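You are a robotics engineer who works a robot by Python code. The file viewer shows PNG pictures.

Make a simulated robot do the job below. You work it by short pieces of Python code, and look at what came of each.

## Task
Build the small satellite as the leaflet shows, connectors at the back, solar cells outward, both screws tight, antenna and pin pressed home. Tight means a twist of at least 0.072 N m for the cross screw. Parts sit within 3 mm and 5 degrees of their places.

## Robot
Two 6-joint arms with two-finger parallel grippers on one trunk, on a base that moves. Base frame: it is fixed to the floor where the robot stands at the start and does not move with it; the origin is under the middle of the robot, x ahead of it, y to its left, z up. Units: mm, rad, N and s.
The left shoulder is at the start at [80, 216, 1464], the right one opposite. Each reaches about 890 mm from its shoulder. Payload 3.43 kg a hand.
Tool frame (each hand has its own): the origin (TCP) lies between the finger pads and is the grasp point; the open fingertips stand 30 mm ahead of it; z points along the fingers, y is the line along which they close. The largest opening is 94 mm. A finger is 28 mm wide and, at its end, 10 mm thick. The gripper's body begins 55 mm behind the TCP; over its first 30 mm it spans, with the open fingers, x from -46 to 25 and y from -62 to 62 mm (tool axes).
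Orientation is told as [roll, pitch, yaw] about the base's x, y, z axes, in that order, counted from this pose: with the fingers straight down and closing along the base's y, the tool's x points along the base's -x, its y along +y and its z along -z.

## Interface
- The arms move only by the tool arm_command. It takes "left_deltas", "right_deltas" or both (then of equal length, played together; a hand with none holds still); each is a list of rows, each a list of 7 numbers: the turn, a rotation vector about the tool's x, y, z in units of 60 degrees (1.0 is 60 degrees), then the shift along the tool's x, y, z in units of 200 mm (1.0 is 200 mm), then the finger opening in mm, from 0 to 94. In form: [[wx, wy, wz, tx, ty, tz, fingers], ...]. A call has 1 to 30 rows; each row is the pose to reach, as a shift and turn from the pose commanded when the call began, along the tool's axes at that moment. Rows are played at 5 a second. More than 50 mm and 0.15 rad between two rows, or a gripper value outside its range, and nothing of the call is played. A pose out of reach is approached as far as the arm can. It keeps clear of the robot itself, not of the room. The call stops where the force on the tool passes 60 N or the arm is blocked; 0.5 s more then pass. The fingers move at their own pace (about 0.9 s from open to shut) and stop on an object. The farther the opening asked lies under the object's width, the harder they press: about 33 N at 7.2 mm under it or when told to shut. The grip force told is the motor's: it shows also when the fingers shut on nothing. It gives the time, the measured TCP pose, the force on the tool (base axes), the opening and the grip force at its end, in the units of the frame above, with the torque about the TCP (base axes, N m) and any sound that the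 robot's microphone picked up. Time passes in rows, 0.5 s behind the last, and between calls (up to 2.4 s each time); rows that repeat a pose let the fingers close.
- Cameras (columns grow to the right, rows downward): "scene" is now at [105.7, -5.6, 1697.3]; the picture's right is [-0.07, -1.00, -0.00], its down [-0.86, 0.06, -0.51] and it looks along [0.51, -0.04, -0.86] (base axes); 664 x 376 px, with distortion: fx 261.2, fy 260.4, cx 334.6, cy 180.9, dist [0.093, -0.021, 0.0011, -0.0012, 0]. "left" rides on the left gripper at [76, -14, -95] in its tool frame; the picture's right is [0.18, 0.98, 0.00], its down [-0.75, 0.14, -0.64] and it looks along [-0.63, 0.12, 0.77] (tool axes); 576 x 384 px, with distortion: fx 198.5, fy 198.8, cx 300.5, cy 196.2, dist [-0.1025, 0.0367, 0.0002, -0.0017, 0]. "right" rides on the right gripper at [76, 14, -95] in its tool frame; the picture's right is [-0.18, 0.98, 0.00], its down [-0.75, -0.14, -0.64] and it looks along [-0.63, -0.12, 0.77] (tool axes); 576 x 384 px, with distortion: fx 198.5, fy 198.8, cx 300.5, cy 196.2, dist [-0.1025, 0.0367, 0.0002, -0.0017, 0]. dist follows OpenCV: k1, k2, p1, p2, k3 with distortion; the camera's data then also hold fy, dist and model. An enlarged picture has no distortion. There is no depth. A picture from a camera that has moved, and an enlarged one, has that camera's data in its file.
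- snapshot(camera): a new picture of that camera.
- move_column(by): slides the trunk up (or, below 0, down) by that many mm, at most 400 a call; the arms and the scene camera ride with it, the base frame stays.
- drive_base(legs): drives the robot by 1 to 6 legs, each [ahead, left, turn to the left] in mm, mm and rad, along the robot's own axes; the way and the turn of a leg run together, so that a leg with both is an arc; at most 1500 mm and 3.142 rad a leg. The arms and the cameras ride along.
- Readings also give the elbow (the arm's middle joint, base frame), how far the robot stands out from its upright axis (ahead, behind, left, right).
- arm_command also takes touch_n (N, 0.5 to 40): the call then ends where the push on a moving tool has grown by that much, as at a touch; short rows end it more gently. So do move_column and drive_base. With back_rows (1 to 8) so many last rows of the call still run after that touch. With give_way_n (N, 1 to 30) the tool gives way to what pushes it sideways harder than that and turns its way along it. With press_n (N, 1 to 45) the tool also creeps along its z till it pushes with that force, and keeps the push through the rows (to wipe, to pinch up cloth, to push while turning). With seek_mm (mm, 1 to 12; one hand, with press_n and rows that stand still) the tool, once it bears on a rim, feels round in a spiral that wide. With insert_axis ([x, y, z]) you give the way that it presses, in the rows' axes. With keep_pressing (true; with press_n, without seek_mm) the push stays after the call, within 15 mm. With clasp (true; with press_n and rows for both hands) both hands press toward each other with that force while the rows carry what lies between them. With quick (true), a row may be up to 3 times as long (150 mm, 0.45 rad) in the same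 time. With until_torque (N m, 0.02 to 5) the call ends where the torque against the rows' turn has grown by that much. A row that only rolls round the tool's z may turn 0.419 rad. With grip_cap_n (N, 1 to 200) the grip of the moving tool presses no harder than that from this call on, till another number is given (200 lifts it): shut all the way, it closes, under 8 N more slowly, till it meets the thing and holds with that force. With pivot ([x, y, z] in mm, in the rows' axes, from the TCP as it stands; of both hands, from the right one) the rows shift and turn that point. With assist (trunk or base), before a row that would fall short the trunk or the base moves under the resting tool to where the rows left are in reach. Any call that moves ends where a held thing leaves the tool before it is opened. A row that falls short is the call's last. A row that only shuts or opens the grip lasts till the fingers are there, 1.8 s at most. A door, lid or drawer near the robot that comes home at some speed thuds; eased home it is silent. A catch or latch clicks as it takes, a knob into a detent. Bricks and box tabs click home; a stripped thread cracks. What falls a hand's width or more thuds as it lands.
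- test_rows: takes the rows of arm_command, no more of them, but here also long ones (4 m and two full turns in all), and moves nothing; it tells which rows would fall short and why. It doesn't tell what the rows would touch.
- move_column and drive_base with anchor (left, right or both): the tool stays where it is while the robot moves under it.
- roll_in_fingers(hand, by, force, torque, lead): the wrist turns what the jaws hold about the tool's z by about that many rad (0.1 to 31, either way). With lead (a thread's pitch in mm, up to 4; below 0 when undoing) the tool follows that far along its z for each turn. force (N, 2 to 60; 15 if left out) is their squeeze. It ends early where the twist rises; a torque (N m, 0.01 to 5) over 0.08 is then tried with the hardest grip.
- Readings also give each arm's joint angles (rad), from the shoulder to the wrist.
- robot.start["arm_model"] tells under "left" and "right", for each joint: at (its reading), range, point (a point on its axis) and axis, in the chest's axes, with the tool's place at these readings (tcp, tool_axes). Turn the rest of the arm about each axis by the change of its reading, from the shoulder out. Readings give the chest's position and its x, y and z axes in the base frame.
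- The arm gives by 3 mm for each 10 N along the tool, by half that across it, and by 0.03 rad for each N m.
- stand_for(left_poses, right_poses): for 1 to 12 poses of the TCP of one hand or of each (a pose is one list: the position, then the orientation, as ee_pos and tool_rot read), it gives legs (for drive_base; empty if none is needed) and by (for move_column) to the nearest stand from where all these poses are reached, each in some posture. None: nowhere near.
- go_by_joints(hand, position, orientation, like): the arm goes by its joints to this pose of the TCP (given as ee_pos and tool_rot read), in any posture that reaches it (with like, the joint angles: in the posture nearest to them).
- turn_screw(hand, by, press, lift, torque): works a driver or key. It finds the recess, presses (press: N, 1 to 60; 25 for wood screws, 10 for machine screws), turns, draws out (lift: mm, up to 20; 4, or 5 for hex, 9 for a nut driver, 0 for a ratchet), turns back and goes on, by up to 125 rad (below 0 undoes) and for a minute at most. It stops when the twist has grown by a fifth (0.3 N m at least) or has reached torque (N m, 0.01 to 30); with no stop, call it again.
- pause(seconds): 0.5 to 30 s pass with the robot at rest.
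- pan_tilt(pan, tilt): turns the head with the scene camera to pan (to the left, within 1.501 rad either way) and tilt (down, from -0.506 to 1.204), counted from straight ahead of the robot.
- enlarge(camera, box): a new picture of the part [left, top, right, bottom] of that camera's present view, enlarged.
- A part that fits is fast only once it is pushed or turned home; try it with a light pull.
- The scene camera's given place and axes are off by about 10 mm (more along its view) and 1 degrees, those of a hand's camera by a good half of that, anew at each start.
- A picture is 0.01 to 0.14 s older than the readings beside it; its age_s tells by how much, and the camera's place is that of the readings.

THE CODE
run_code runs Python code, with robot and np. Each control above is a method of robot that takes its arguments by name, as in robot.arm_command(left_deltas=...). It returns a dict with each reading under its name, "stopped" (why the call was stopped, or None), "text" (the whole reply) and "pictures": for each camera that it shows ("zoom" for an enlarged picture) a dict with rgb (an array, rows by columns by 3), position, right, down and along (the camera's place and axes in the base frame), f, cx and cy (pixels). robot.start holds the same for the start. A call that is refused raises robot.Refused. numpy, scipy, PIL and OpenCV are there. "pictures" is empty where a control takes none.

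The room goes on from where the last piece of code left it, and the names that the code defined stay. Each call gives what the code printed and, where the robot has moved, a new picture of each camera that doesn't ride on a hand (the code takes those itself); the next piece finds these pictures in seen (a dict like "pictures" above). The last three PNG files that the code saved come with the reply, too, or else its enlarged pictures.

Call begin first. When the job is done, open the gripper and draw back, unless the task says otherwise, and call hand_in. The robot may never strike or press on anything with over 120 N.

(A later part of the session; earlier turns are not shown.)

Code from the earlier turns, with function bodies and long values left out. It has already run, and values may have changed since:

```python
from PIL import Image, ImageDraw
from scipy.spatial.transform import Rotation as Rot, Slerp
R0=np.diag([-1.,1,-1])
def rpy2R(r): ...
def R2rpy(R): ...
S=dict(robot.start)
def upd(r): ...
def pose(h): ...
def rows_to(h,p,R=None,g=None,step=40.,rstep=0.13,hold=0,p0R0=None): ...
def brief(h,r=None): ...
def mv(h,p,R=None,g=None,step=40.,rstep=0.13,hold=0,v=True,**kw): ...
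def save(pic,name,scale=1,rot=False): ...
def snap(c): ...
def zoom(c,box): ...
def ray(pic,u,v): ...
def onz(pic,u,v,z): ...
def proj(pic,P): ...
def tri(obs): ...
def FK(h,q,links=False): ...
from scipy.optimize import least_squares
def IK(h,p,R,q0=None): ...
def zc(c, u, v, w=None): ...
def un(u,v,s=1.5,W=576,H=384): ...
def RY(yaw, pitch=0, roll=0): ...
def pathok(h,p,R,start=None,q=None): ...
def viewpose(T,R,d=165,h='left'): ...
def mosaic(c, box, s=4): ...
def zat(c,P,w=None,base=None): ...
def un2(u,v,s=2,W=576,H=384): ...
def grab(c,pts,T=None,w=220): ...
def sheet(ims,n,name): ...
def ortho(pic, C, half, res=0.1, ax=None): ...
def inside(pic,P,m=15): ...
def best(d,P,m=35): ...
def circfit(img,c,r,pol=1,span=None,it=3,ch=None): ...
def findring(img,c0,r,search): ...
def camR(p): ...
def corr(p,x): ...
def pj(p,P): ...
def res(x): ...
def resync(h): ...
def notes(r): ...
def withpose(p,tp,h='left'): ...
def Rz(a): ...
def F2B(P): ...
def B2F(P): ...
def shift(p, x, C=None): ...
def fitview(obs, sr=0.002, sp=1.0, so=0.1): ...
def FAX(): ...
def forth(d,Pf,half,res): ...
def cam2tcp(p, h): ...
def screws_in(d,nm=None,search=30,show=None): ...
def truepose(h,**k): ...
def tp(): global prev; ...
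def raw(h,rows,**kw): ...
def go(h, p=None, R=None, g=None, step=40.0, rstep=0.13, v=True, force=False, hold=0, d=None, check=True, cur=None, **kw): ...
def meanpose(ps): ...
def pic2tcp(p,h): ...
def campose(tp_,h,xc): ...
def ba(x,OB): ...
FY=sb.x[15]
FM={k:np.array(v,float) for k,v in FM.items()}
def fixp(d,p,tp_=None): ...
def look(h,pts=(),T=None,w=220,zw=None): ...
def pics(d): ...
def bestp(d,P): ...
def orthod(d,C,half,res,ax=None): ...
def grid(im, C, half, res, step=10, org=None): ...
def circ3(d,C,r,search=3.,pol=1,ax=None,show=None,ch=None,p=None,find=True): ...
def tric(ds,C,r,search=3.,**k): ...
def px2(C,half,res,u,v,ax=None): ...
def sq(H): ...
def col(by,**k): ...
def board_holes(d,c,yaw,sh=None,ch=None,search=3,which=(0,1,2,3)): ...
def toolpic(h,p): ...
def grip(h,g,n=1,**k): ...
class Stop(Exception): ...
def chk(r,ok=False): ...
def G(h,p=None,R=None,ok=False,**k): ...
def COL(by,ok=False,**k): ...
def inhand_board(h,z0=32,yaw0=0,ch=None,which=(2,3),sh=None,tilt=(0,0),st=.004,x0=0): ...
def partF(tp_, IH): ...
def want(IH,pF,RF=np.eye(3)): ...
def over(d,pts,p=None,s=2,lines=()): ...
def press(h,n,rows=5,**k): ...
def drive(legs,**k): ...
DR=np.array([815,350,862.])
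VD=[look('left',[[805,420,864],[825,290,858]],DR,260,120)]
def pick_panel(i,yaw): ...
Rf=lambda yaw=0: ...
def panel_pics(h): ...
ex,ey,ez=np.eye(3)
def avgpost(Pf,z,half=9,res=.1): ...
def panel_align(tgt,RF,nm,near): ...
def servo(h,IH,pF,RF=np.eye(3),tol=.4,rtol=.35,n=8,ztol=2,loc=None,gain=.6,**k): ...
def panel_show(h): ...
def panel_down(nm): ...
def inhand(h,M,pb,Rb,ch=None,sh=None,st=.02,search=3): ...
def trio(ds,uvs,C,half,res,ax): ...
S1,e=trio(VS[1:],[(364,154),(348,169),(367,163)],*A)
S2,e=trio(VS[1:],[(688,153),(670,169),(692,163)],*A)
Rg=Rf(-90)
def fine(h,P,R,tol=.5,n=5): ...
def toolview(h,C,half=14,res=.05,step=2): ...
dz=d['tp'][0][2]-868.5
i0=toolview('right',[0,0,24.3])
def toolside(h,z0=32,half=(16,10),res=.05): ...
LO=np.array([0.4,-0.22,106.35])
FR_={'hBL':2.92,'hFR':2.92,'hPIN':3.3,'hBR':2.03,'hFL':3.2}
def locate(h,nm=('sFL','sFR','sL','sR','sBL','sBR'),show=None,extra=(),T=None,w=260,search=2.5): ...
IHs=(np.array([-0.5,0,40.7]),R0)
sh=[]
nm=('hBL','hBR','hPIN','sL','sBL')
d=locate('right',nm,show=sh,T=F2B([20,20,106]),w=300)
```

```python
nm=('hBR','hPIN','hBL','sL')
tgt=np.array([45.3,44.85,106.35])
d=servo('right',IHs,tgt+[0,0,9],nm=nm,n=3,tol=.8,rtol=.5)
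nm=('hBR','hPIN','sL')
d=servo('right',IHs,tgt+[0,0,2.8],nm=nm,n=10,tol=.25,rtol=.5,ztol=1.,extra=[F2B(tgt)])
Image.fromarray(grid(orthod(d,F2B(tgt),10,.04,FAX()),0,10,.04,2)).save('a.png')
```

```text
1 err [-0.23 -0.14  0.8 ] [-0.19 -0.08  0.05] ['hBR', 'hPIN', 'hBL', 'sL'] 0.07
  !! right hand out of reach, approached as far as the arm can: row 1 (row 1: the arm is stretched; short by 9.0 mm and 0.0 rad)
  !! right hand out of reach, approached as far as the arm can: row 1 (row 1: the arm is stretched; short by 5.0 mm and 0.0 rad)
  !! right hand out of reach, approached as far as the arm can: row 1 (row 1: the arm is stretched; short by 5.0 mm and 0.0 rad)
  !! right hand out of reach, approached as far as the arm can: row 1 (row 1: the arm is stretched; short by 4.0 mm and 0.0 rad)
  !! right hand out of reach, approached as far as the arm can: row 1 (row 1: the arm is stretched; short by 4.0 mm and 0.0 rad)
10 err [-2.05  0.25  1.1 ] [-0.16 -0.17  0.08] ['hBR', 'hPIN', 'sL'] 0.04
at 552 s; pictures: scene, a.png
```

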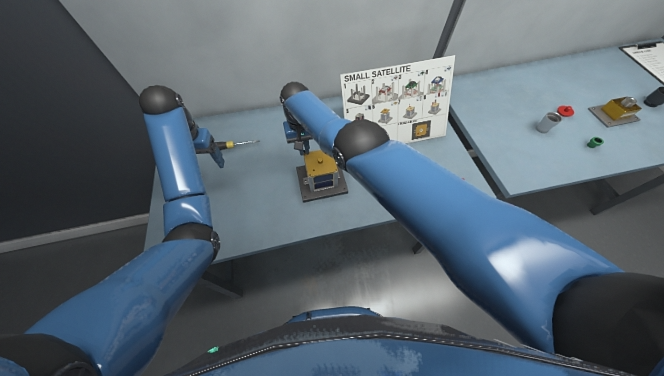

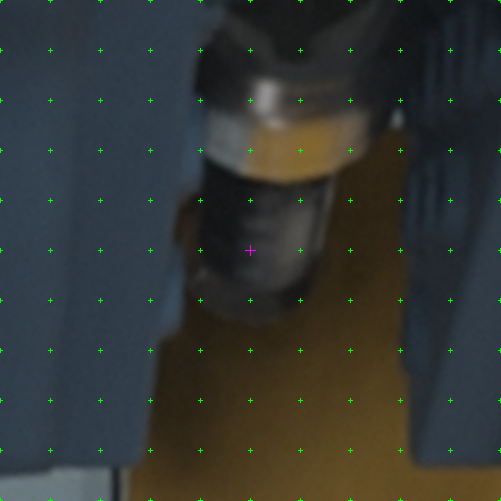

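```python
G('right',d=[-5,-3,80],v=False,check=False)
COL(-70)
nm=('hBR','hPIN','hBL','sL')
d=servo('right',IHs,tgt+[0,0,9],nm=nm,n=3,tol=.8,rtol=.5)
nm=('hBR','hPIN','sL')
d=servo('right',IHs,tgt+[0,0,2.8],nm=nm,n=10,tol=.25,rtol=.5,ztol=1.,extra=[F2B(tgt)])
im=orthod(d,F2B(tgt),10,.04,FAX());im=np.clip((im/255.)**.6*300,0,255).astype(np.uint8)
Image.fromarray(grid(im,0,10,.04,2)).save('a.png')
```

```text
chest [-2.8, -2.8, 1414.8] L [579.8, 328.8, 1013.6] R [648.7, 48.8, 1032.1] None
1 err [-0.44 -0.41  0.59] [-0.2  -0.26 -0.43] ['hBR', 'hPIN', 'hBL', 'sL'] 0.08
10 err [-0.52 -0.12 -0.45] [-0.17 -0.29 -0.41] ['hBR', 'hPIN', 'sL'] 0.03
at 561 s; pictures: scene, a.png
```

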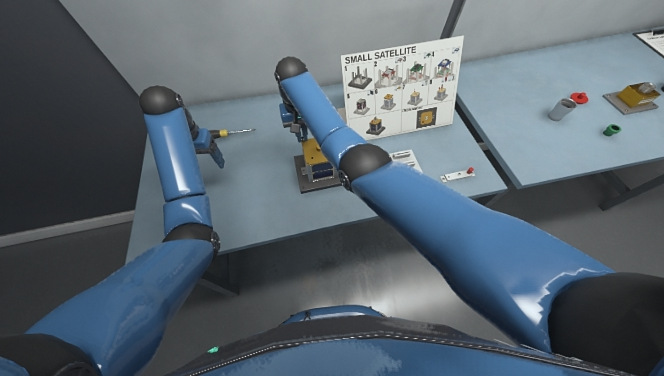

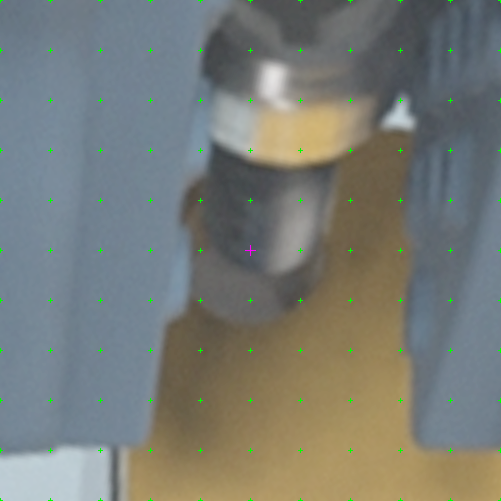

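```python
d=servo('right',IHs,tgt+[0,0,2.8],nm=nm,n=8,tol=.3,rtol=.6,ztol=1.2,gain=.8)
r=COL(-13,touch_n=2.5,ok=True);brief('right')
d=locate('right',nm,extra=[F2B(tgt)]);print(partF(d['tp'],IHs)[0]-tgt)
im=orthod(d,F2B(tgt),10,.04,FAX());im=np.clip((im/255.)**.6*300,0,255).astype(np.uint8)
sheet([grid(im,0,10,.04,2),toolside('right')],2,'a.png')
```

```text
3 err [ 0.16 -0.01 -0.27] [-0.18 -0.31 -0.43] ['hBR', 'hPIN', 'sL'] 0.02
  !! stopped: the force on the tool changed by as much as was asked; the commanded pose is now the measured one
chest [-3.1, -3.1, 1403.1] L [579.3, 329.3, 999.7] R [654.8, 50.7, 1009.8] the force on the tool changed by as much as was asked; the commanded pose is now the measured one
right p [ 654.8   50.7 1009.8] rpy [-0.004 -0.003  0.137] F [-1.1, -1.9, -1.2] T [-0.01, 0.06, -0.01] w 8.1 gf 21.3 stop the force on the tool changed by as much as was asked; the commanded pose is now the measured one t 564.5
[ 0.345  0.048 -9.201]
at 564 s; pictures: scene, a.png
```

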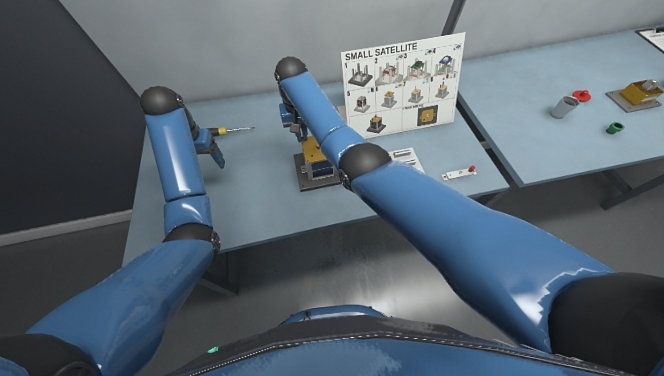

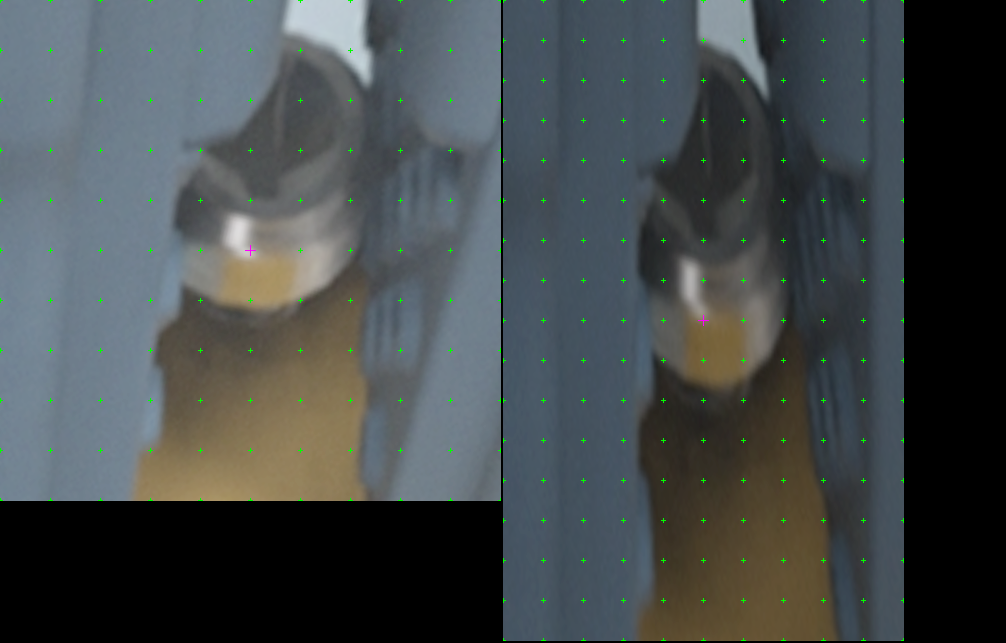

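```python
grip('right',15,2)
COL(25,touch_n=3)
d=locate('right',nm,extra=[F2B(tgt+[0,0,5])]);i0=over(d,[],p=fixp(d,d['z'][-1]),s=1)
COL(1464-S['chest position'][2])
G('right',[590,-200,1050],Rf(0),step=35,v=False,g=18)
G('right',[*S2[:2],1000],Rg,v=False)
G('right',[*S2[:2],925],Rg,v=False)
d=fine('right',np.r_[S2[:2],904],Rg,n=7)
dz=d['tp'][0][2]-868.5
sheet([i0,toolview('right',[0,0,dz])],2,'a.png');print(dz)
```

```text
right p [ 654.7   51.1 1010.3] rpy [-0.004 -0.003  0.137] F [-0.8, 0.1, 0.4] T [-0.02, 0.0, 0.01] w 15.1 gf 0.0 stop None t 565.4
chest [-3.3, -2.4, 1425.3] L [578.9, 329.8, 1024.1] R [655.1, 50.5, 1034.4] None
chest [-3.2, -3.2, 1466.2] L [579.7, 329.2, 1062.2] R [657.3, 51.7, 1073.4] None
5 [0.03 0.45 0.61] [-0.19 -0.02 -0.11]
36.1120373153052
at 578 s; pictures: scene, a.png
```

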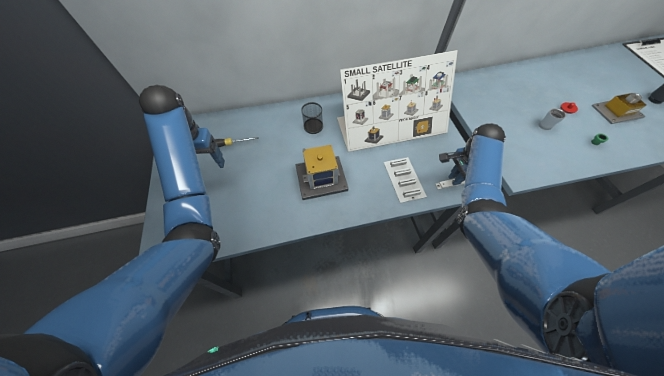

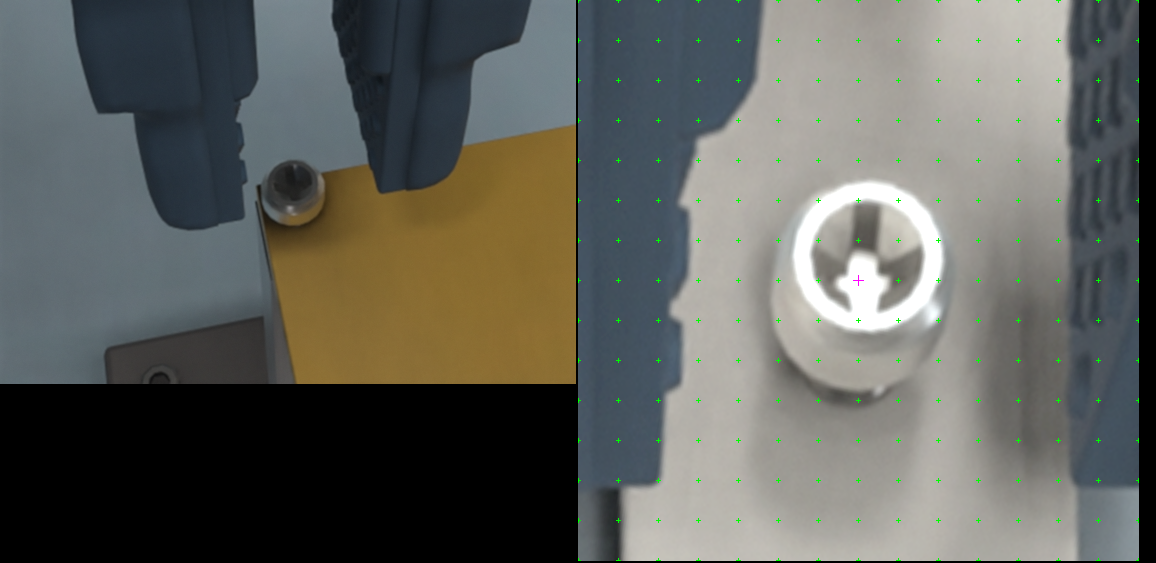

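```python
COL(-(dz-24.3),touch_n=3)
grip('right',0,3,grip_cap_n=18)
COL(25,touch_n=5)
G('right',[555,-470,1040],Rg,step=25,v=False)
G('right',[575,-200,1050],Rf(0),step=30,v=False)
tgt=np.array([-44.7,-45.15,106.35])
G('right',*want(IHs,tgt+[0,0,25]),step=30)
sh=[];nm=('hFR','hFL','hPIN','hBR','sFR','sR');d=locate('right',nm,show=sh,T=F2B([-40,-20,106]),w=300);print(d['used'],d['err'],partF(d['tp'],IHs)[0]-tgt)
sheet(sh,6,'a.png')
sheet([toolview('right',[0,0,24.3],10),toolside('right')],3,'c.png')
```

```text
chest [-3.3, -3.6, 1454.3] L [580.1, 328.8, 1051.9] R [555.8, -474.9, 892.3] None
right p [ 556.2 -474.8  891.9] rpy [-0.001 -0.003 -1.429] F [0.6, -0.1, 0.2] T [0.0, 0.01, 0.0] w 8.0 gf 20.7 stop None t 581.2
chest [-2.2, -2.1, 1476.6] L [579.4, 329.5, 1077.5] R [555.9, -474.9, 916.0] None
right p [ 580.2  -50.4 1041. ] rpy [0.001 0.002 0.144] F [-0.2, 0.3, 0.6] T [0.01, 0.02, -0.01] w 8.0 gf 20.5 stop None t 589.5
['hFR', 'hFL', 'hPIN'] 0.01 [-0.421  0.564 22.308]
at 590 s; pictures: scene, a.png, c.png
```

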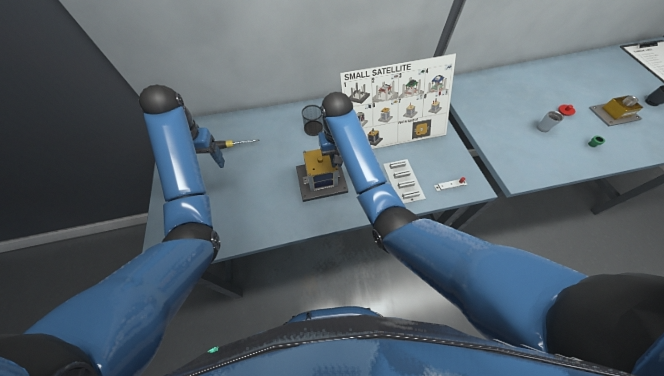

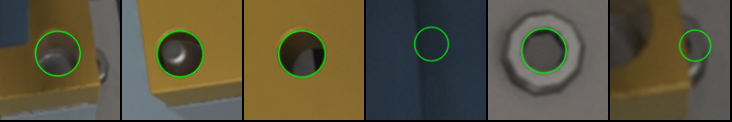

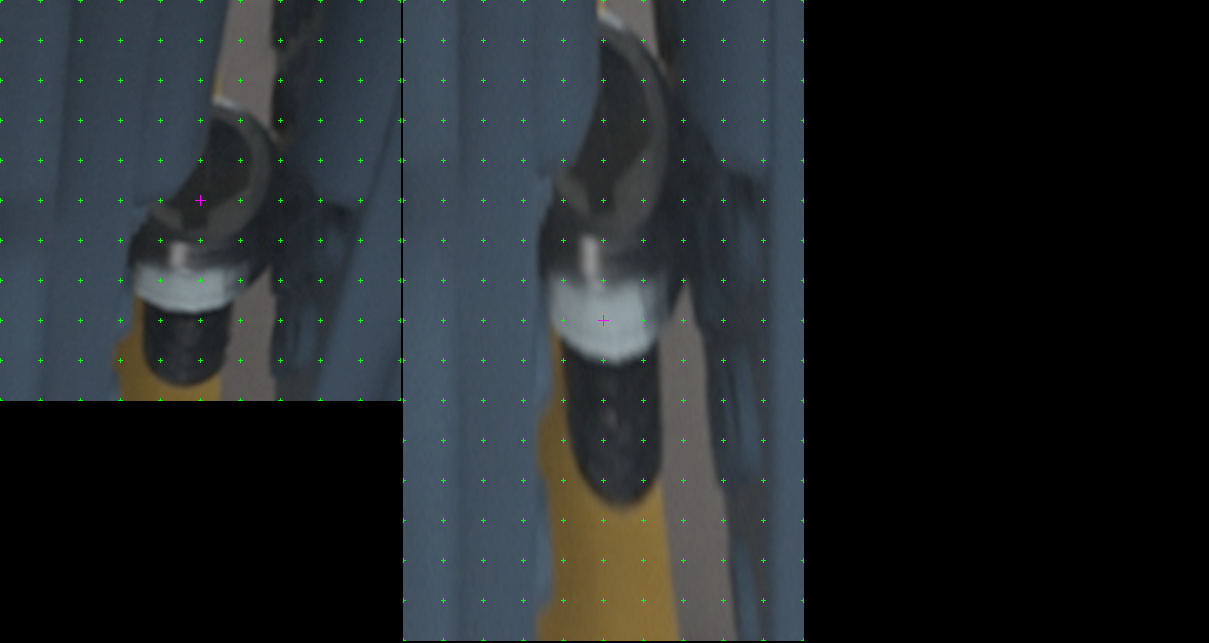

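```python
IHs=(np.array([-1.35,-0.35,40.7]),R0)
d=servo('right',IHs,tgt+[0,0,9],nm=('hFR','hFL','hPIN'),n=3,tol=.8,rtol=.5)
nm=('hFL','hPIN','sFR')
d=servo('right',IHs,tgt+[0,0,2.8],nm=nm,n=14,tol=.3,rtol=.6,ztol=1.2,gain=.7,extra=[F2B(tgt)])
def lidview(d,t):
    im=orthod(d,F2B(t),10,.04,FAX());im=np.clip((im/255.)**.6*300,0,255).astype(np.uint8);return grid(im,0,10,.04,2)
i0=lidview(d,tgt)
e=partF(d['tp'],IHs)[0]-tgt;assert max(abs(e[:2]))<.4
r=COL(-13,touch_n=2.5,ok=True);brief('right')
d=locate('right',nm,extra=[F2B(tgt)]);print(partF(d['tp'],IHs)[0]-tgt)
sheet([i0,lidview(d,tgt)],2,'a.png')
```

```text
1 err [-0.06  0.42 -1.15] [0.11 0.14 0.05] ['hFL', 'hPIN'] 0.01
14 err [-0.62 -0.51 -0.52] [-0.    0.15  0.03] ['hFL', 'hPIN', 'sFR'] 0.02
Traceback (most recent call last):
  File "code86", line 9, in <module>
    e=partF(d['tp'],IHs)[0]-tgt;assert max(abs(e[:2]))<.4
                                       ^^^^^^^^^^^^^^^^^^
AssertionError
at 598 s; pictures: scene, 1835_zoom.png, 1836_zoom.png, 1837_zoom.png
```

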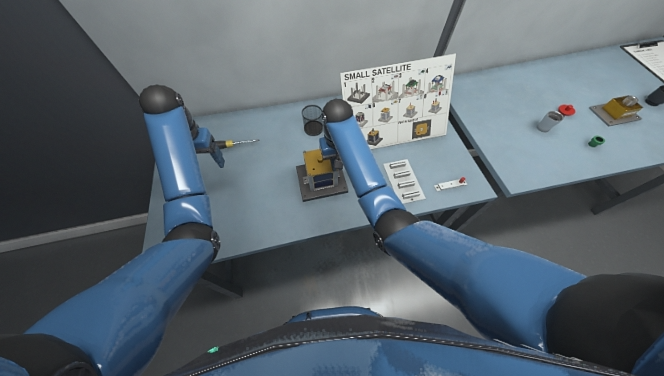

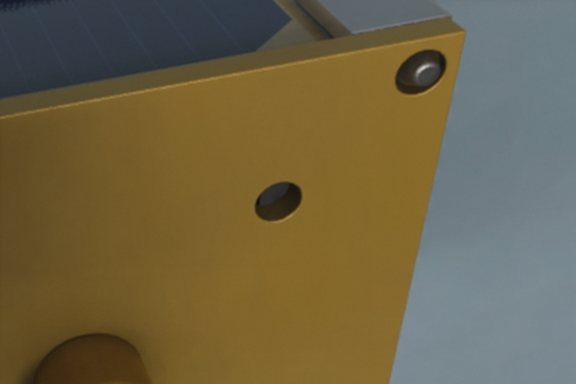

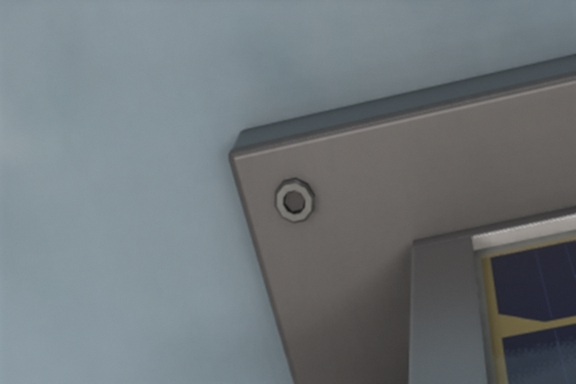

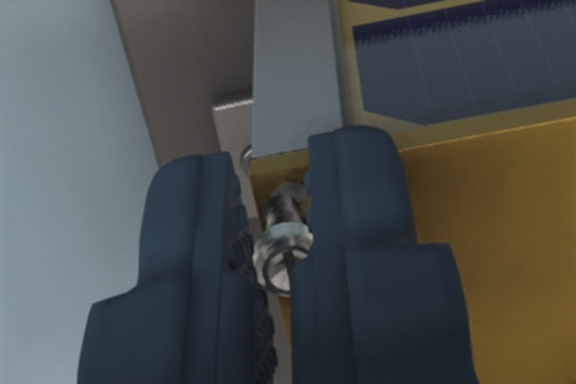

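```python
d=servo('right',IHs,tgt+[0,0,2.8],nm=nm,n=20,tol=.33,rtol=.6,ztol=1.2,gain=.55,extra=[F2B(tgt)])
i0=lidview(d,tgt)
e=partF(d['tp'],IHs)[0]-tgt
if max(abs(e[:2]))<.4:
    r=COL(-13,touch_n=2.5,ok=True);brief('right')
    d=locate('right',nm,extra=[F2B(tgt)]);print(partF(d['tp'],IHs)[0]-tgt)
sheet([i0,lidview(d,tgt)],2,'a.png')
```

```text
3 err [-0.18  0.31 -0.54] [0.08 0.12 0.07] ['hFL', 'hPIN', 'sFR'] 0.02
  !! stopped: the force on the tool changed by as much as was asked; the commanded pose is now the measured one
chest [-2.6, -4.5, 1467.9] L [580.8, 328.3, 1063.9] R [580.0, -51.4, 1009.0] the force on the tool changed by as much as was asked; the commanded pose is now the measured one
right p [ 580.   -51.4 1009. ] rpy [ 0.001 -0.001  0.144] F [-0.5, 0.2, -0.1] T [0.01, -0.03, -0.01] w 7.9 gf 20.2 stop the force on the tool changed by as much as was asked; the commanded pose is now the measured one t 600.9
[ 0.79  -0.197 -9.522]
at 601 s; pictures: scene, a.png
```

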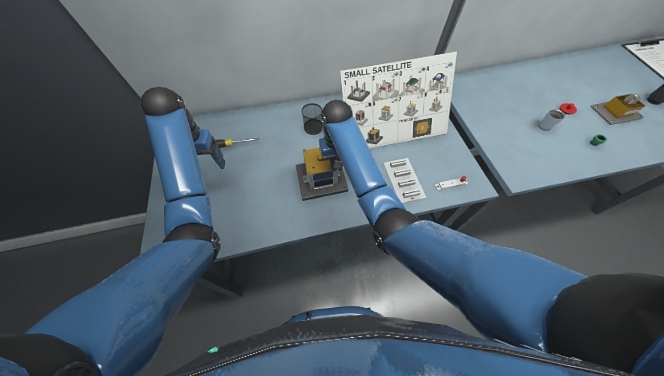

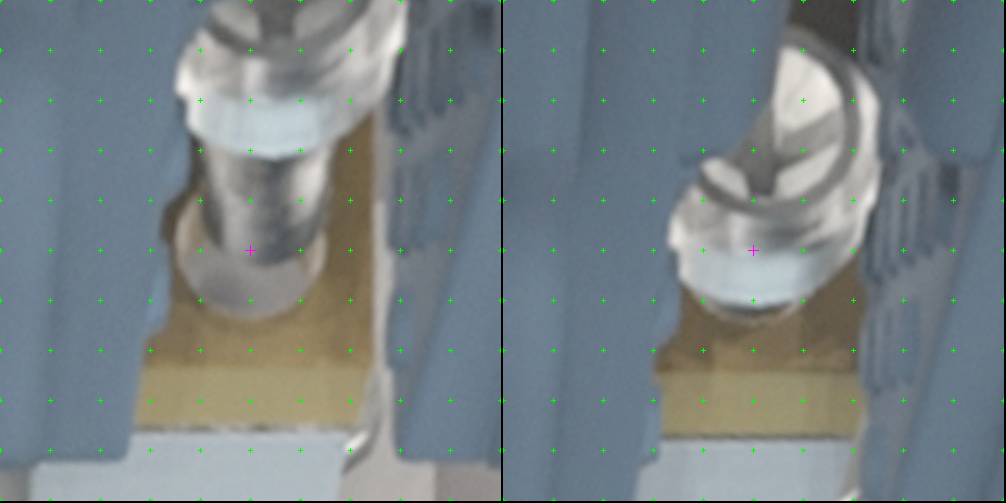

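```python
grip('right',15,2)
COL(25,touch_n=3)
G('right',[600,0,1075],Rf(0),v=False,g=70)
HS=[F2B([45.3,44.85,113]),F2B([-44.7,-45.15,113])]
d1=locate('right',('hFL','hPIN','hBR','sFL','sFR'),extra=HS);print(d1['used'],d1['err'])
R=RY(np.degrees(FY),-55);p=viewpose(F2B([0,0,100]),R,140,'right');print(p)
G('right',p,R,v=False)
d2=locate('right',('hFL','hPIN','sFL','sFR'),extra=HS,T=F2B([0,0,105]),w=150);print(d2['used'],d2['err'])
ims=[]
for P in HS:
    ims.append(grid(orthod(d1,P,8,.05,FAX()),0,8,.05,2))
    ims.append(grid(orthod(d2,P,8,.05,(np.array([0,0,1.]),FAX()[1])),0,8,.05,2))
sheet(ims,4,'a.png');save(d2['wide'],'b.png',1.6,True)
A=(DR,(40,130),.2,None)
tip,e=trio(VD,[(1167,133),(1178,138),(1160,136)],*A);print('tip',tip,e)
col_,e=trio(VD,[(1102,140),(1111,144),(1099,142)],*A);print('bit',col_,e)
print('hole',trio(VD,[(255,227),(232,191),(264,233)],*A))
```

```text
right p [ 580.2  -51.3 1008.9] rpy [ 0.002 -0.001  0.144] F [-0.9, 0.0, 0.5] T [-0.02, -0.01, 0.02] w 15.2 gf 0.1 stop None t 601.8
chest [-2.8, -2.3, 1490.9] L [580.6, 328.9, 1088.4] R [579.0, -49.4, 1031.8] None
['hFL', 'hPIN', 'hBR', 'sFL', 'sFR'] 0.02
[ 493.914  -15.031 1039.49 ]
['sFR'] 0.01
tip [829.936 241.951 855.957] [0.4, 1.06, 0.79]
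bit [828.085 256.24  857.616] [0.45, 0.75, 0.46]
hole (array([805.5  , 430.4  , 882.756]), [0.24, 0.86, 0.73])
at 607 s; pictures: scene, a.png, b.png
```

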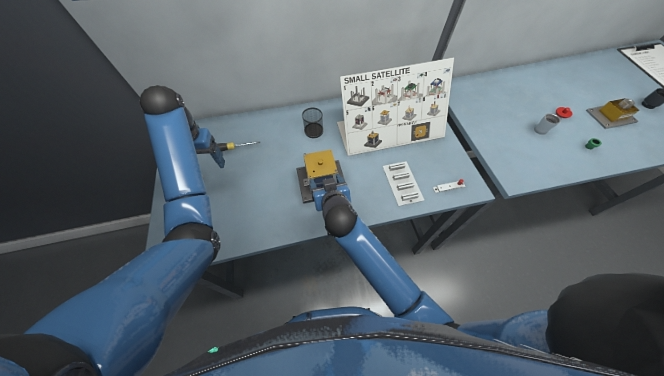

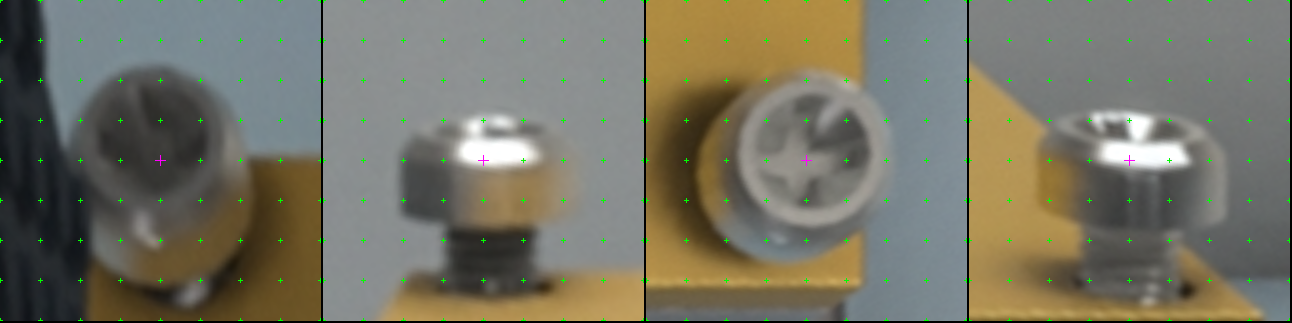

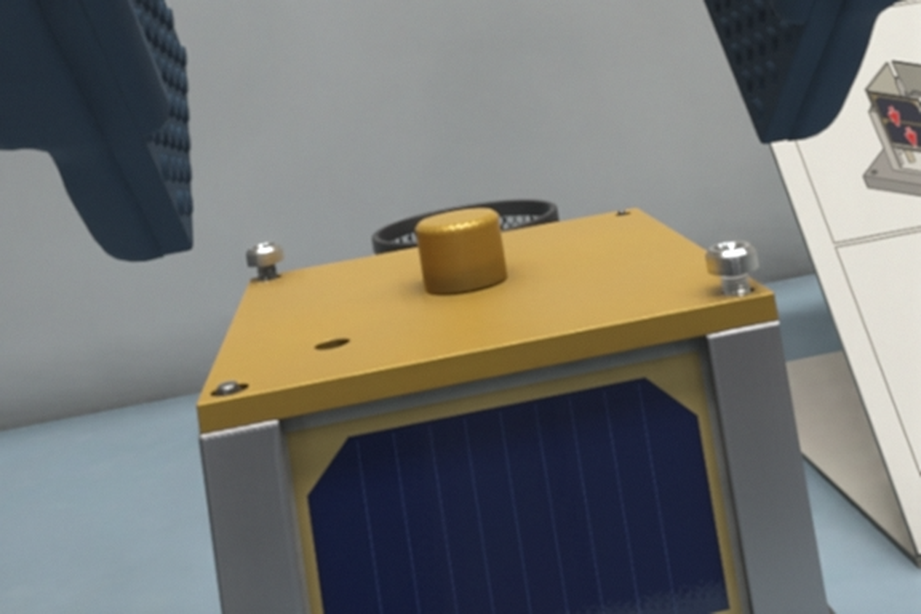

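```python
G('right',[500,-200,1060],RY(0,-25),v=False)
G('right',[540,-400,1070],RY(0),v=False)
G('right',[450,-530,1075],RY(0),v=False)
COL(1464-S['chest position'][2])
G('left',[600,330,1050],RY(0),v=False,g=50)
drive([[0,60,0],[155,0,0]])
Rdv=RY(98,-3.3);AXP=np.array([814.15,354,862.5]);PG=AXP-20.5*Rdv[:,2];print(PG)
G('left',PG+[0,0,150],Rdv,v=False)
COL(-85)
d=look('left',[AXP+[0,-20,0],AXP+[0,50,0]],AXP,300,130)
axd=(Rz(np.radians(8))[:,0],Rz(np.radians(8))[:,1])
Image.fromarray(grid(orthod(d,AXP,(30,110),.18,axd),0,(30,110),.18)).save('a.png');print(d['tp'][0]-PG)
```

```text
Traceback (most recent call last):
  File "code89", line 4, in <module>
    G('right',[450,-530,1075],RY(0),v=False)
    ~^^^^^^^^^^^^^^^^^^^^^^^^^^^^^^^^^^^^^^^
  File "code33", line 7, in G
    def G(h,p=None,R=None,ok=False,**k): return chk(_go(h,p,R,**k),ok)
                                                    ~~~^^^^^^^^^^^
  File "code22", line 11, in go
    if e>2 and not force: raise RuntimeError(f'path not ok {e} {q}')
                          ^^^^^^^^^^^^^^^^^^^^^^^^^^^^^^^^^^^^^^^^^^
RuntimeError: path not ok 2.7 [ 0.702  0.424  0.     1.588 -0.    -2.007 -0.698]
at 611 s; pictures: scene
```

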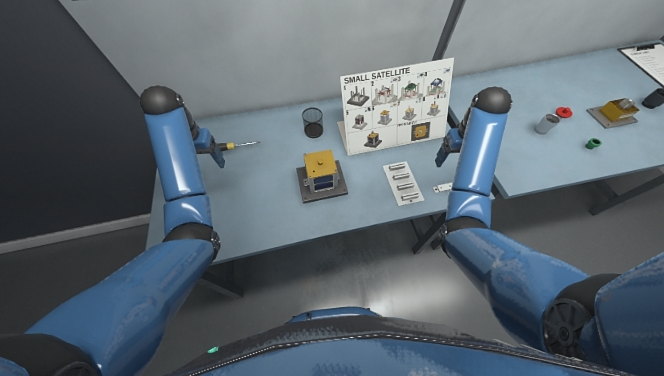

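```python
G('right',[450,-590,1075],RY(0),v=False)
COL(1464-S['chest position'][2])
G('left',[600,330,1050],RY(0),v=False,g=50)
drive([[0,60,0],[155,0,0]])
Rdv=RY(98,-3.3);AXP=np.array([814.15,354,862.5]);PG=AXP-20.5*Rdv[:,2];print(PG)
G('left',PG+[0,0,150],Rdv,v=False)
COL(-85)
d=look('left',[AXP+[0,-20,0],AXP+[0,50,0]],AXP,300,130)
axd=(Rz(np.radians(8))[:,0],Rz(np.radians(8))[:,1])
Image.fromarray(grid(orthod(d,AXP,(30,110),.18,axd),0,(30,110),.18)).save('a.png');print(d['tp'][0]-PG)
```

```text
chest [-3.0, -4.0, 1465.9] L [580.1, 329.7, 1061.9] R [449.5, -591.6, 1048.5] None
[149.4, 60.1, 0.007] [148.5, 58.5, 1466.0] [1.0, 0.0058, -0.0006] [651.0, 393.0, 377.0, 644.0] None
left p [ 750.9  391.1 1050. ] rpy [ 0.006  0.003 -0.001] F [1.0, -1.0, 0.1] T [-0.02, 0.01, 0.01] w 50.0 gf 0.0 stop None t 618.4
right p [ 600.9 -527.4 1048.2] rpy [ 0.001 -0.001  0.   ] F [-0.1, 0.5, 0.0] T [-0.01, 0.01, -0.02] w 69.6 gf 0.1 stop None t 618.4
[814.314 352.831 882.966]
chest [148.2, 57.9, 1383.6] L [813.7, 352.5, 948.1] R [601.0, -528.8, 963.9] None
[ 0.267 -0.988 65.943]
at 623 s; pictures: scene, a.png
```

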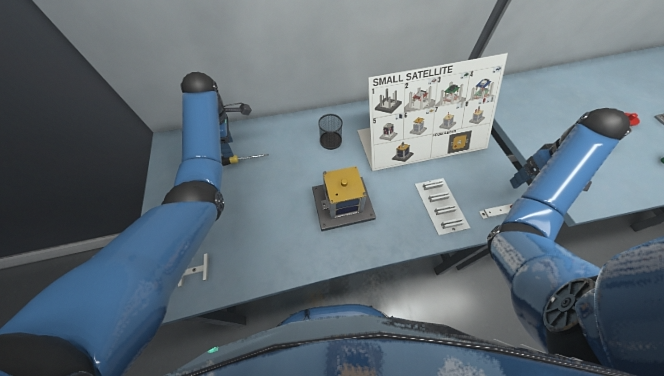

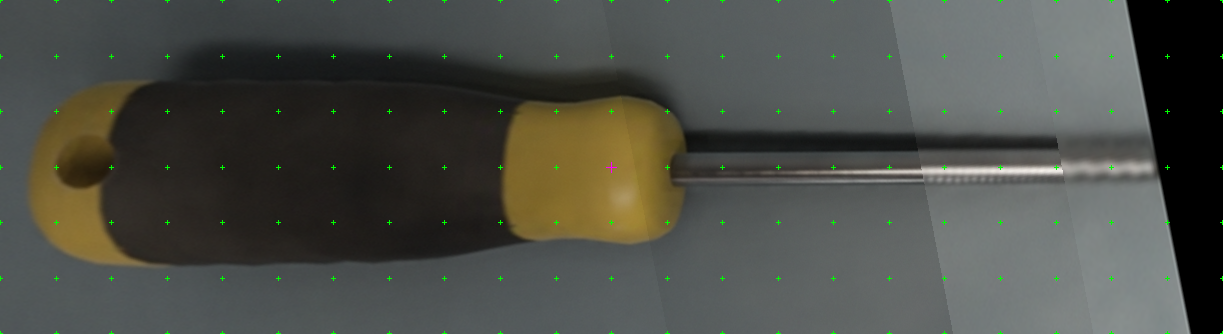

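```python
G('left',PG+[-.4,0,35],Rdv,cur=d['tp'],v=False)
r=COL(-(S['left_ee_pos'][2]-PG[2]),touch_n=3,ok=True)
grip('left',0,2,grip_cap_n=200)
PICK=pose('left');PICKbase=np.array(S['chest position'])
i0=look('left',[],AXP,220)['wide']['rgb'][::-1,::-1]
COL(15);upd(robot.pause(seconds=1.5));brief('left')
sheet([i0,look('left',[],AXP+[0,0,15],220)['wide']['rgb'][::-1,::-1]],2,'a.png')
```

```text
chest [147.7, 58.6, 1348.8] L [813.3, 352.3, 883.9] R [602.3, -528.0, 929.7] None
left p [813.6 352.2 884. ] rpy [-0.006 -0.055  1.71 ] F [-0.1, 0.7, 1.5] T [0.01, -0.01, -0.01] w 26.3 gf 33.1 stop None t 627.9
chest [148.5, 59.2, 1361.8] L [813.4, 352.9, 897.7] R [602.4, -529.4, 944.7] None
left p [813.5 353.  897.8] rpy [-0.006 -0.055  1.71 ] F [-0.2, -0.3, -0.9] T [0.0, -0.01, -0.03] w 26.3 gf 33.1 stop None t 630.3
at 630 s; pictures: scene, a.png
```

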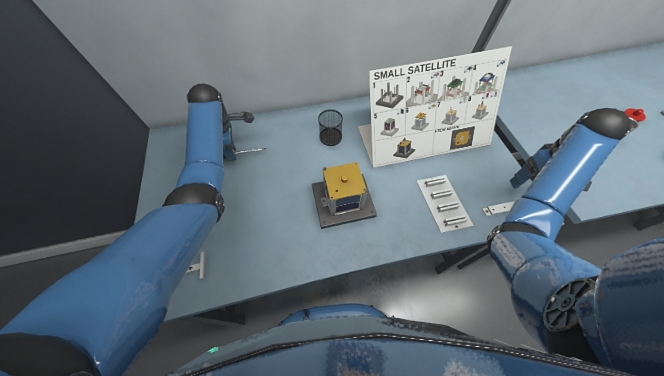

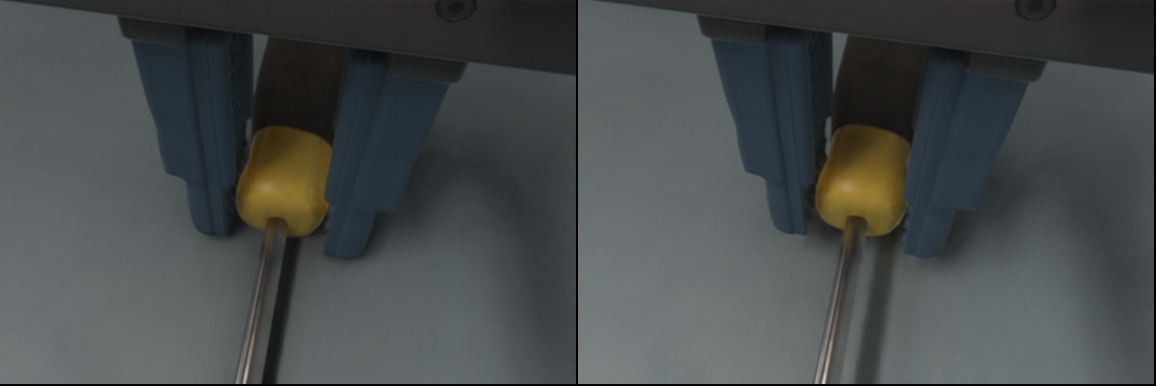

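```python
COL(70);COL(1500-S['chest position'][2])
G('left',[720,330,1060],RY(60),step=25,rstep=.1,v=False)
c=S['chest position'];drive([[-c[0],0,0],[0,-c[1],0]])
HO=np.array([490,185,1035.])
Rho=RY(-75,-90)
plan=[([540,280,1070],RY(0)),([520,240,1065],RY(-75,0)),([505,225,1060],RY(-75,-45)),(HO-21.5*Rho[:,2],Rho)]
st=pose('left');q=S['left_joint angles']
for p,R in plan:
    e,q=pathok('left',p,R,st,q);st=(np.array(p,float),R);print(e,q,[x.round() for x in FK('left',q,True)[2][3::2]])
print(IK('right',HO+[0,0,55],RY(15)),IK('right',HO+[0,0,130],RY(15)))
save(look('left')['base'],'a.png',1,True)
```

```text
chest [149.8, 59.9, 1432.9] L [813.8, 351.9, 967.3] R [602.6, -528.5, 1013.2] None
chest [149.5, 58.7, 1497.3] L [814.0, 351.8, 1034.5] R [602.7, -528.0, 1081.4] None
[-0.6, 0.4, 0.001] [-1.0, -7.7, 1497.9] [1.0, 0.0054, 0.0006] [626.0, 336.0, 312.0, 649.0] None
left p [ 568.8  265.8 1061.5] rpy [ 0.006 -0.002  1.045] F [0.3, -0.3, -0.8] T [0.0, -0.01, -0.01] w 26.3 gf 32.6 stop None t 637.5
right p [ 450.5 -593.4 1079.6] rpy [ 0.006 -0.002  0.   ] F [-0.1, 0.0, 0.0] T [0.04, -0.02, -0.03] w 69.6 gf 0.0 stop None t 637.5
0.2 [ 0.146  0.365  0.     1.641  0.005 -2.007 -0.149] [array([ 240.,  235., 1174.]), array([ 540.,  280., 1275.])]
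4.6 [ 0.063  0.293  0.     1.723  0.005 -2.007 -1.375] [array([ 218.,  220., 1163.]), array([ 519.,  240., 1267.])]
0 [ 0.373  0.189  0.     1.667  0.825 -1.854 -1.443] [array([ 175.,  249., 1150.]), array([ 467.,  365., 1205.])]
0 [ 0.495  0.191  0.     1.123  1.514 -1.802 -1.832] [array([ 170.,  261., 1151.]), array([ 431.,  404., 1035.])]
(array([-0.776,  0.7  ,  0.   ,  1.141, -0.003, -1.844,  0.519]), 0.0) (array([-0.776,  0.766,  0.   ,  1.245, -0.003, -2.007,  0.519]), 6.7)
at 638 s; pictures: scene, a.png
```

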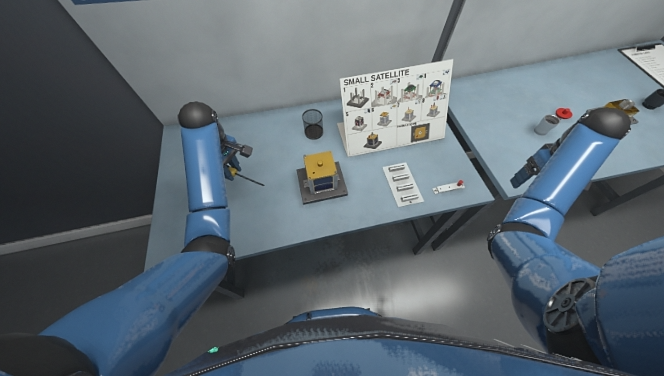

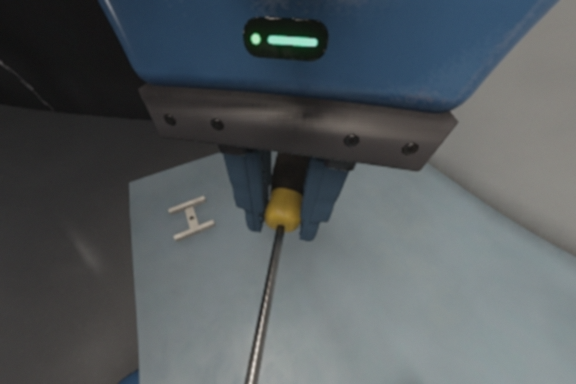

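```python
HO=np.array([495,190,1005.])
plan=[([555,275,1055],RY(0)),([540,260,1050],RY(-75,0)),([515,235,1035],RY(-75,-45)),(HO-21.5*Rho[:,2],Rho)]
for p,R in plan: G('left',p,R,step=25,rstep=.09)
G('right',[540,-400,1080],RY(0),v=False,g=60)
G('right',[600,-150,1100],RY(0),v=False)
Rr=RY(15)
p=HO+[0,0,130]+Rz(np.radians(15))@[0,0,0];print(pathok('right',[560,60,1135],Rr))
G('right',[560,60,1135],Rr,v=False)
dr=look('right',[HO+[0,0,60],HO+[0,0,-70]]);save(dr['base'],'a.png',1.6,True)
save(zat('scene',HO,120),'b.png',1.5)
```

```text
left p [ 553.9  280.9 1052.3] rpy [-0.002  0.005 -0.001] F [0.2, 0.0, -0.2] T [-0.02, 0.0, 0.01] w 26.3 gf 33.1 stop None t 640.4
left p [ 540.6  259.1 1051.6] rpy [ 0.003 -0.007 -1.308] F [-0.6, -0.2, -0.7] T [-0.02, 0.0, -0.01] w 26.3 gf 32.3 stop None t 643.7
left p [ 514.5  236.2 1035.6] rpy [ 0.01  -0.785 -1.313] F [0.0, -0.1, 0.3] T [0.03, 0.03, -0.02] w 26.3 gf 32.9 stop None t 645.9
left p [ 489.   209.6 1003.9] rpy [-1.132 -1.563 -0.176] F [-0.3, 0.1, -0.9] T [0.05, 0.02, 0.0] w 26.3 gf 33.0 stop None t 648.1
Traceback (most recent call last):
  File "code93", line 6, in <module>
    G('right',[600,-150,1100],RY(0),v=False)
    ~^^^^^^^^^^^^^^^^^^^^^^^^^^^^^^^^^^^^^^^
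  File "code33", line 7, in G
    def G(h,p=None,R=None,ok=False,**k): return chk(_go(h,p,R,**k),ok)
                                                    ~~~^^^^^^^^^^^
  File "code22", line 11, in go
    if e>2 and not force: raise RuntimeError(f'path not ok {e} {q}')
                          ^^^^^^^^^^^^^^^^^^^^^^^^^^^^^^^^^^^^^^^^^^
RuntimeError: path not ok 6.0 [-0.12   0.544  0.     1.456  0.    -2.     0.126]
at 650 s; pictures: scene
```

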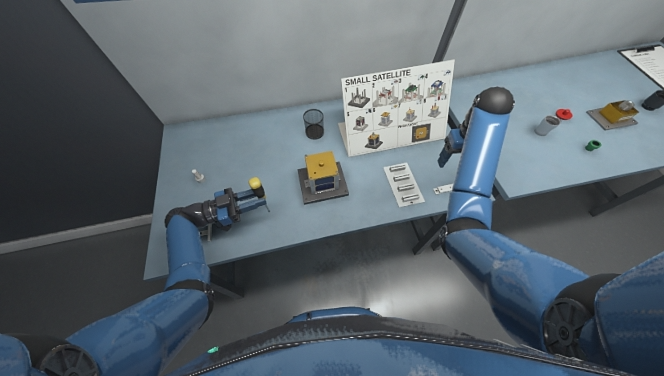

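```python
Rr=RY(15)
G('right',[630,-330,1085],RY(0),v=False)
G('right',[650,-100,1110],RY(5),v=False)
G('right',[580,100,1128],Rr,v=False)
G('right',[510,185,1136],Rr,v=False,step=15,touch_n=4)
dr=look('right',[HO+[0,0,80],HO+[0,0,0],HO+[0,0,-90]],HO,260);save(dr['wide'],'a.png',1.6,True)
save(zat('scene',HO+[0,0,40],120),'b.png',1.5);print(dr['tp'][0])
```

```text
[ 508.62   189.073 1133.86 ]
at 660 s; pictures: scene, a.png, b.png
```

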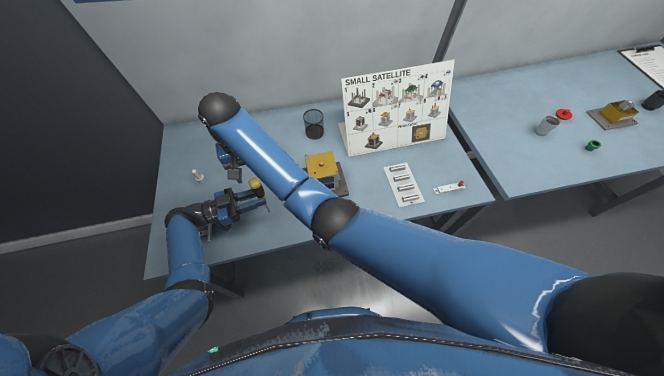

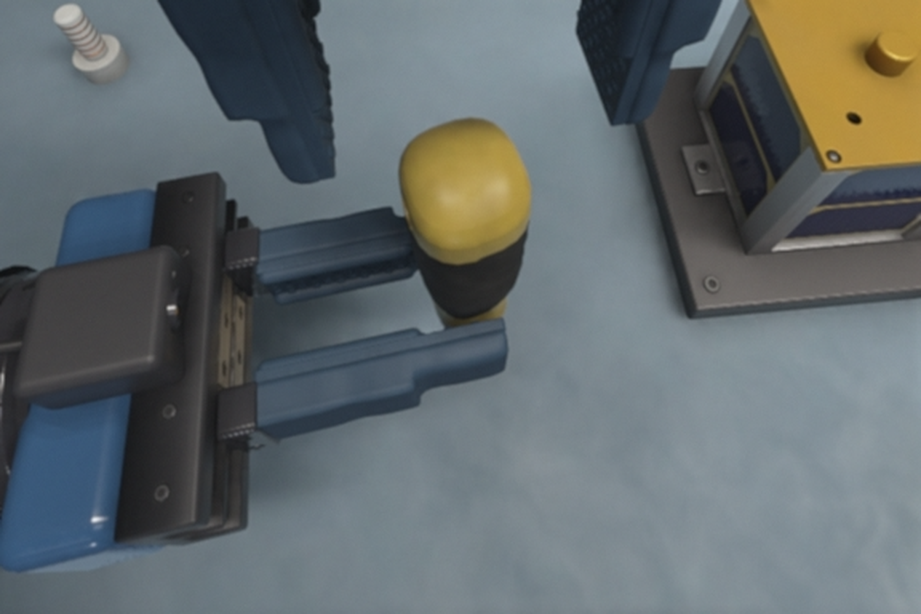

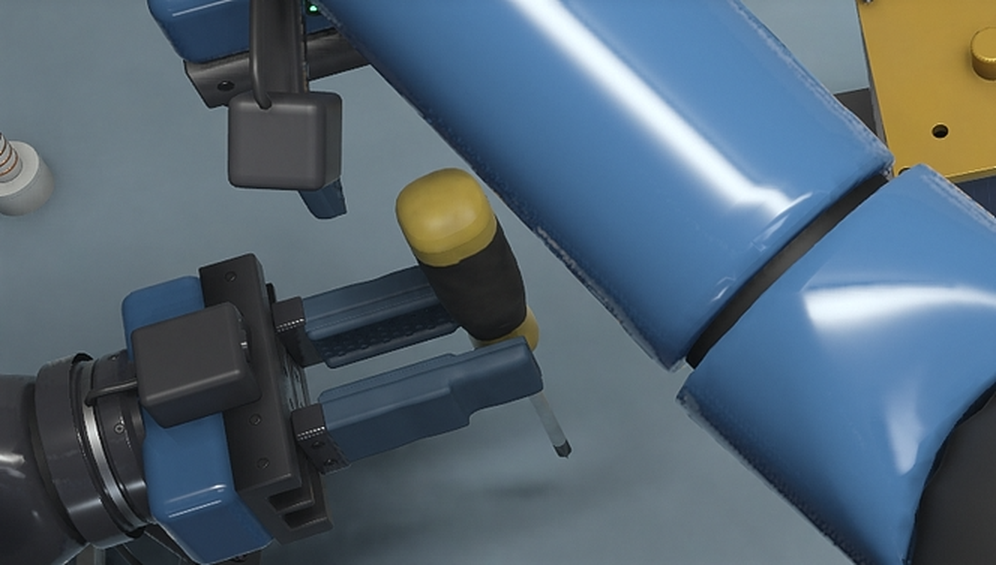

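```python
def lview():
    b=toolpic('left',snap('left'));d={'cam':'left','tp':(np.zeros(3),np.eye(3)),'base':b}
    d['z']=[zat('left',np.array(P,float),130,b) for P in ([-30,0,21],[20,0,21],[60,0,21])];return d
dl=lview()
i1=grid(orthod(dl,[20,0,21.5],(70,25),.15,(-ex,ey)),0,(70,25),.15,5)
axh=(Rr@[-1,0,0],Rr@[0,1,0])
i2=grid(orthod(dr,HO+[0,0,84],30,.1,axh),0,30,.1,5)
sheet([i1,i2],2,'a.png')
dL=look('left');print(dL['tp'][0],dL['tp'][1], dL['tp'][0]+dL['tp'][1]@[0,0,21.5])
```

```text
[ 491.739  208.722 1003.916] [[-0.009  0.966  0.259]
 [ 0.003  0.259 -0.966]
 [-1.    -0.008 -0.005]] [ 497.297  187.953 1003.815]
at 660 s; pictures: a.png
```

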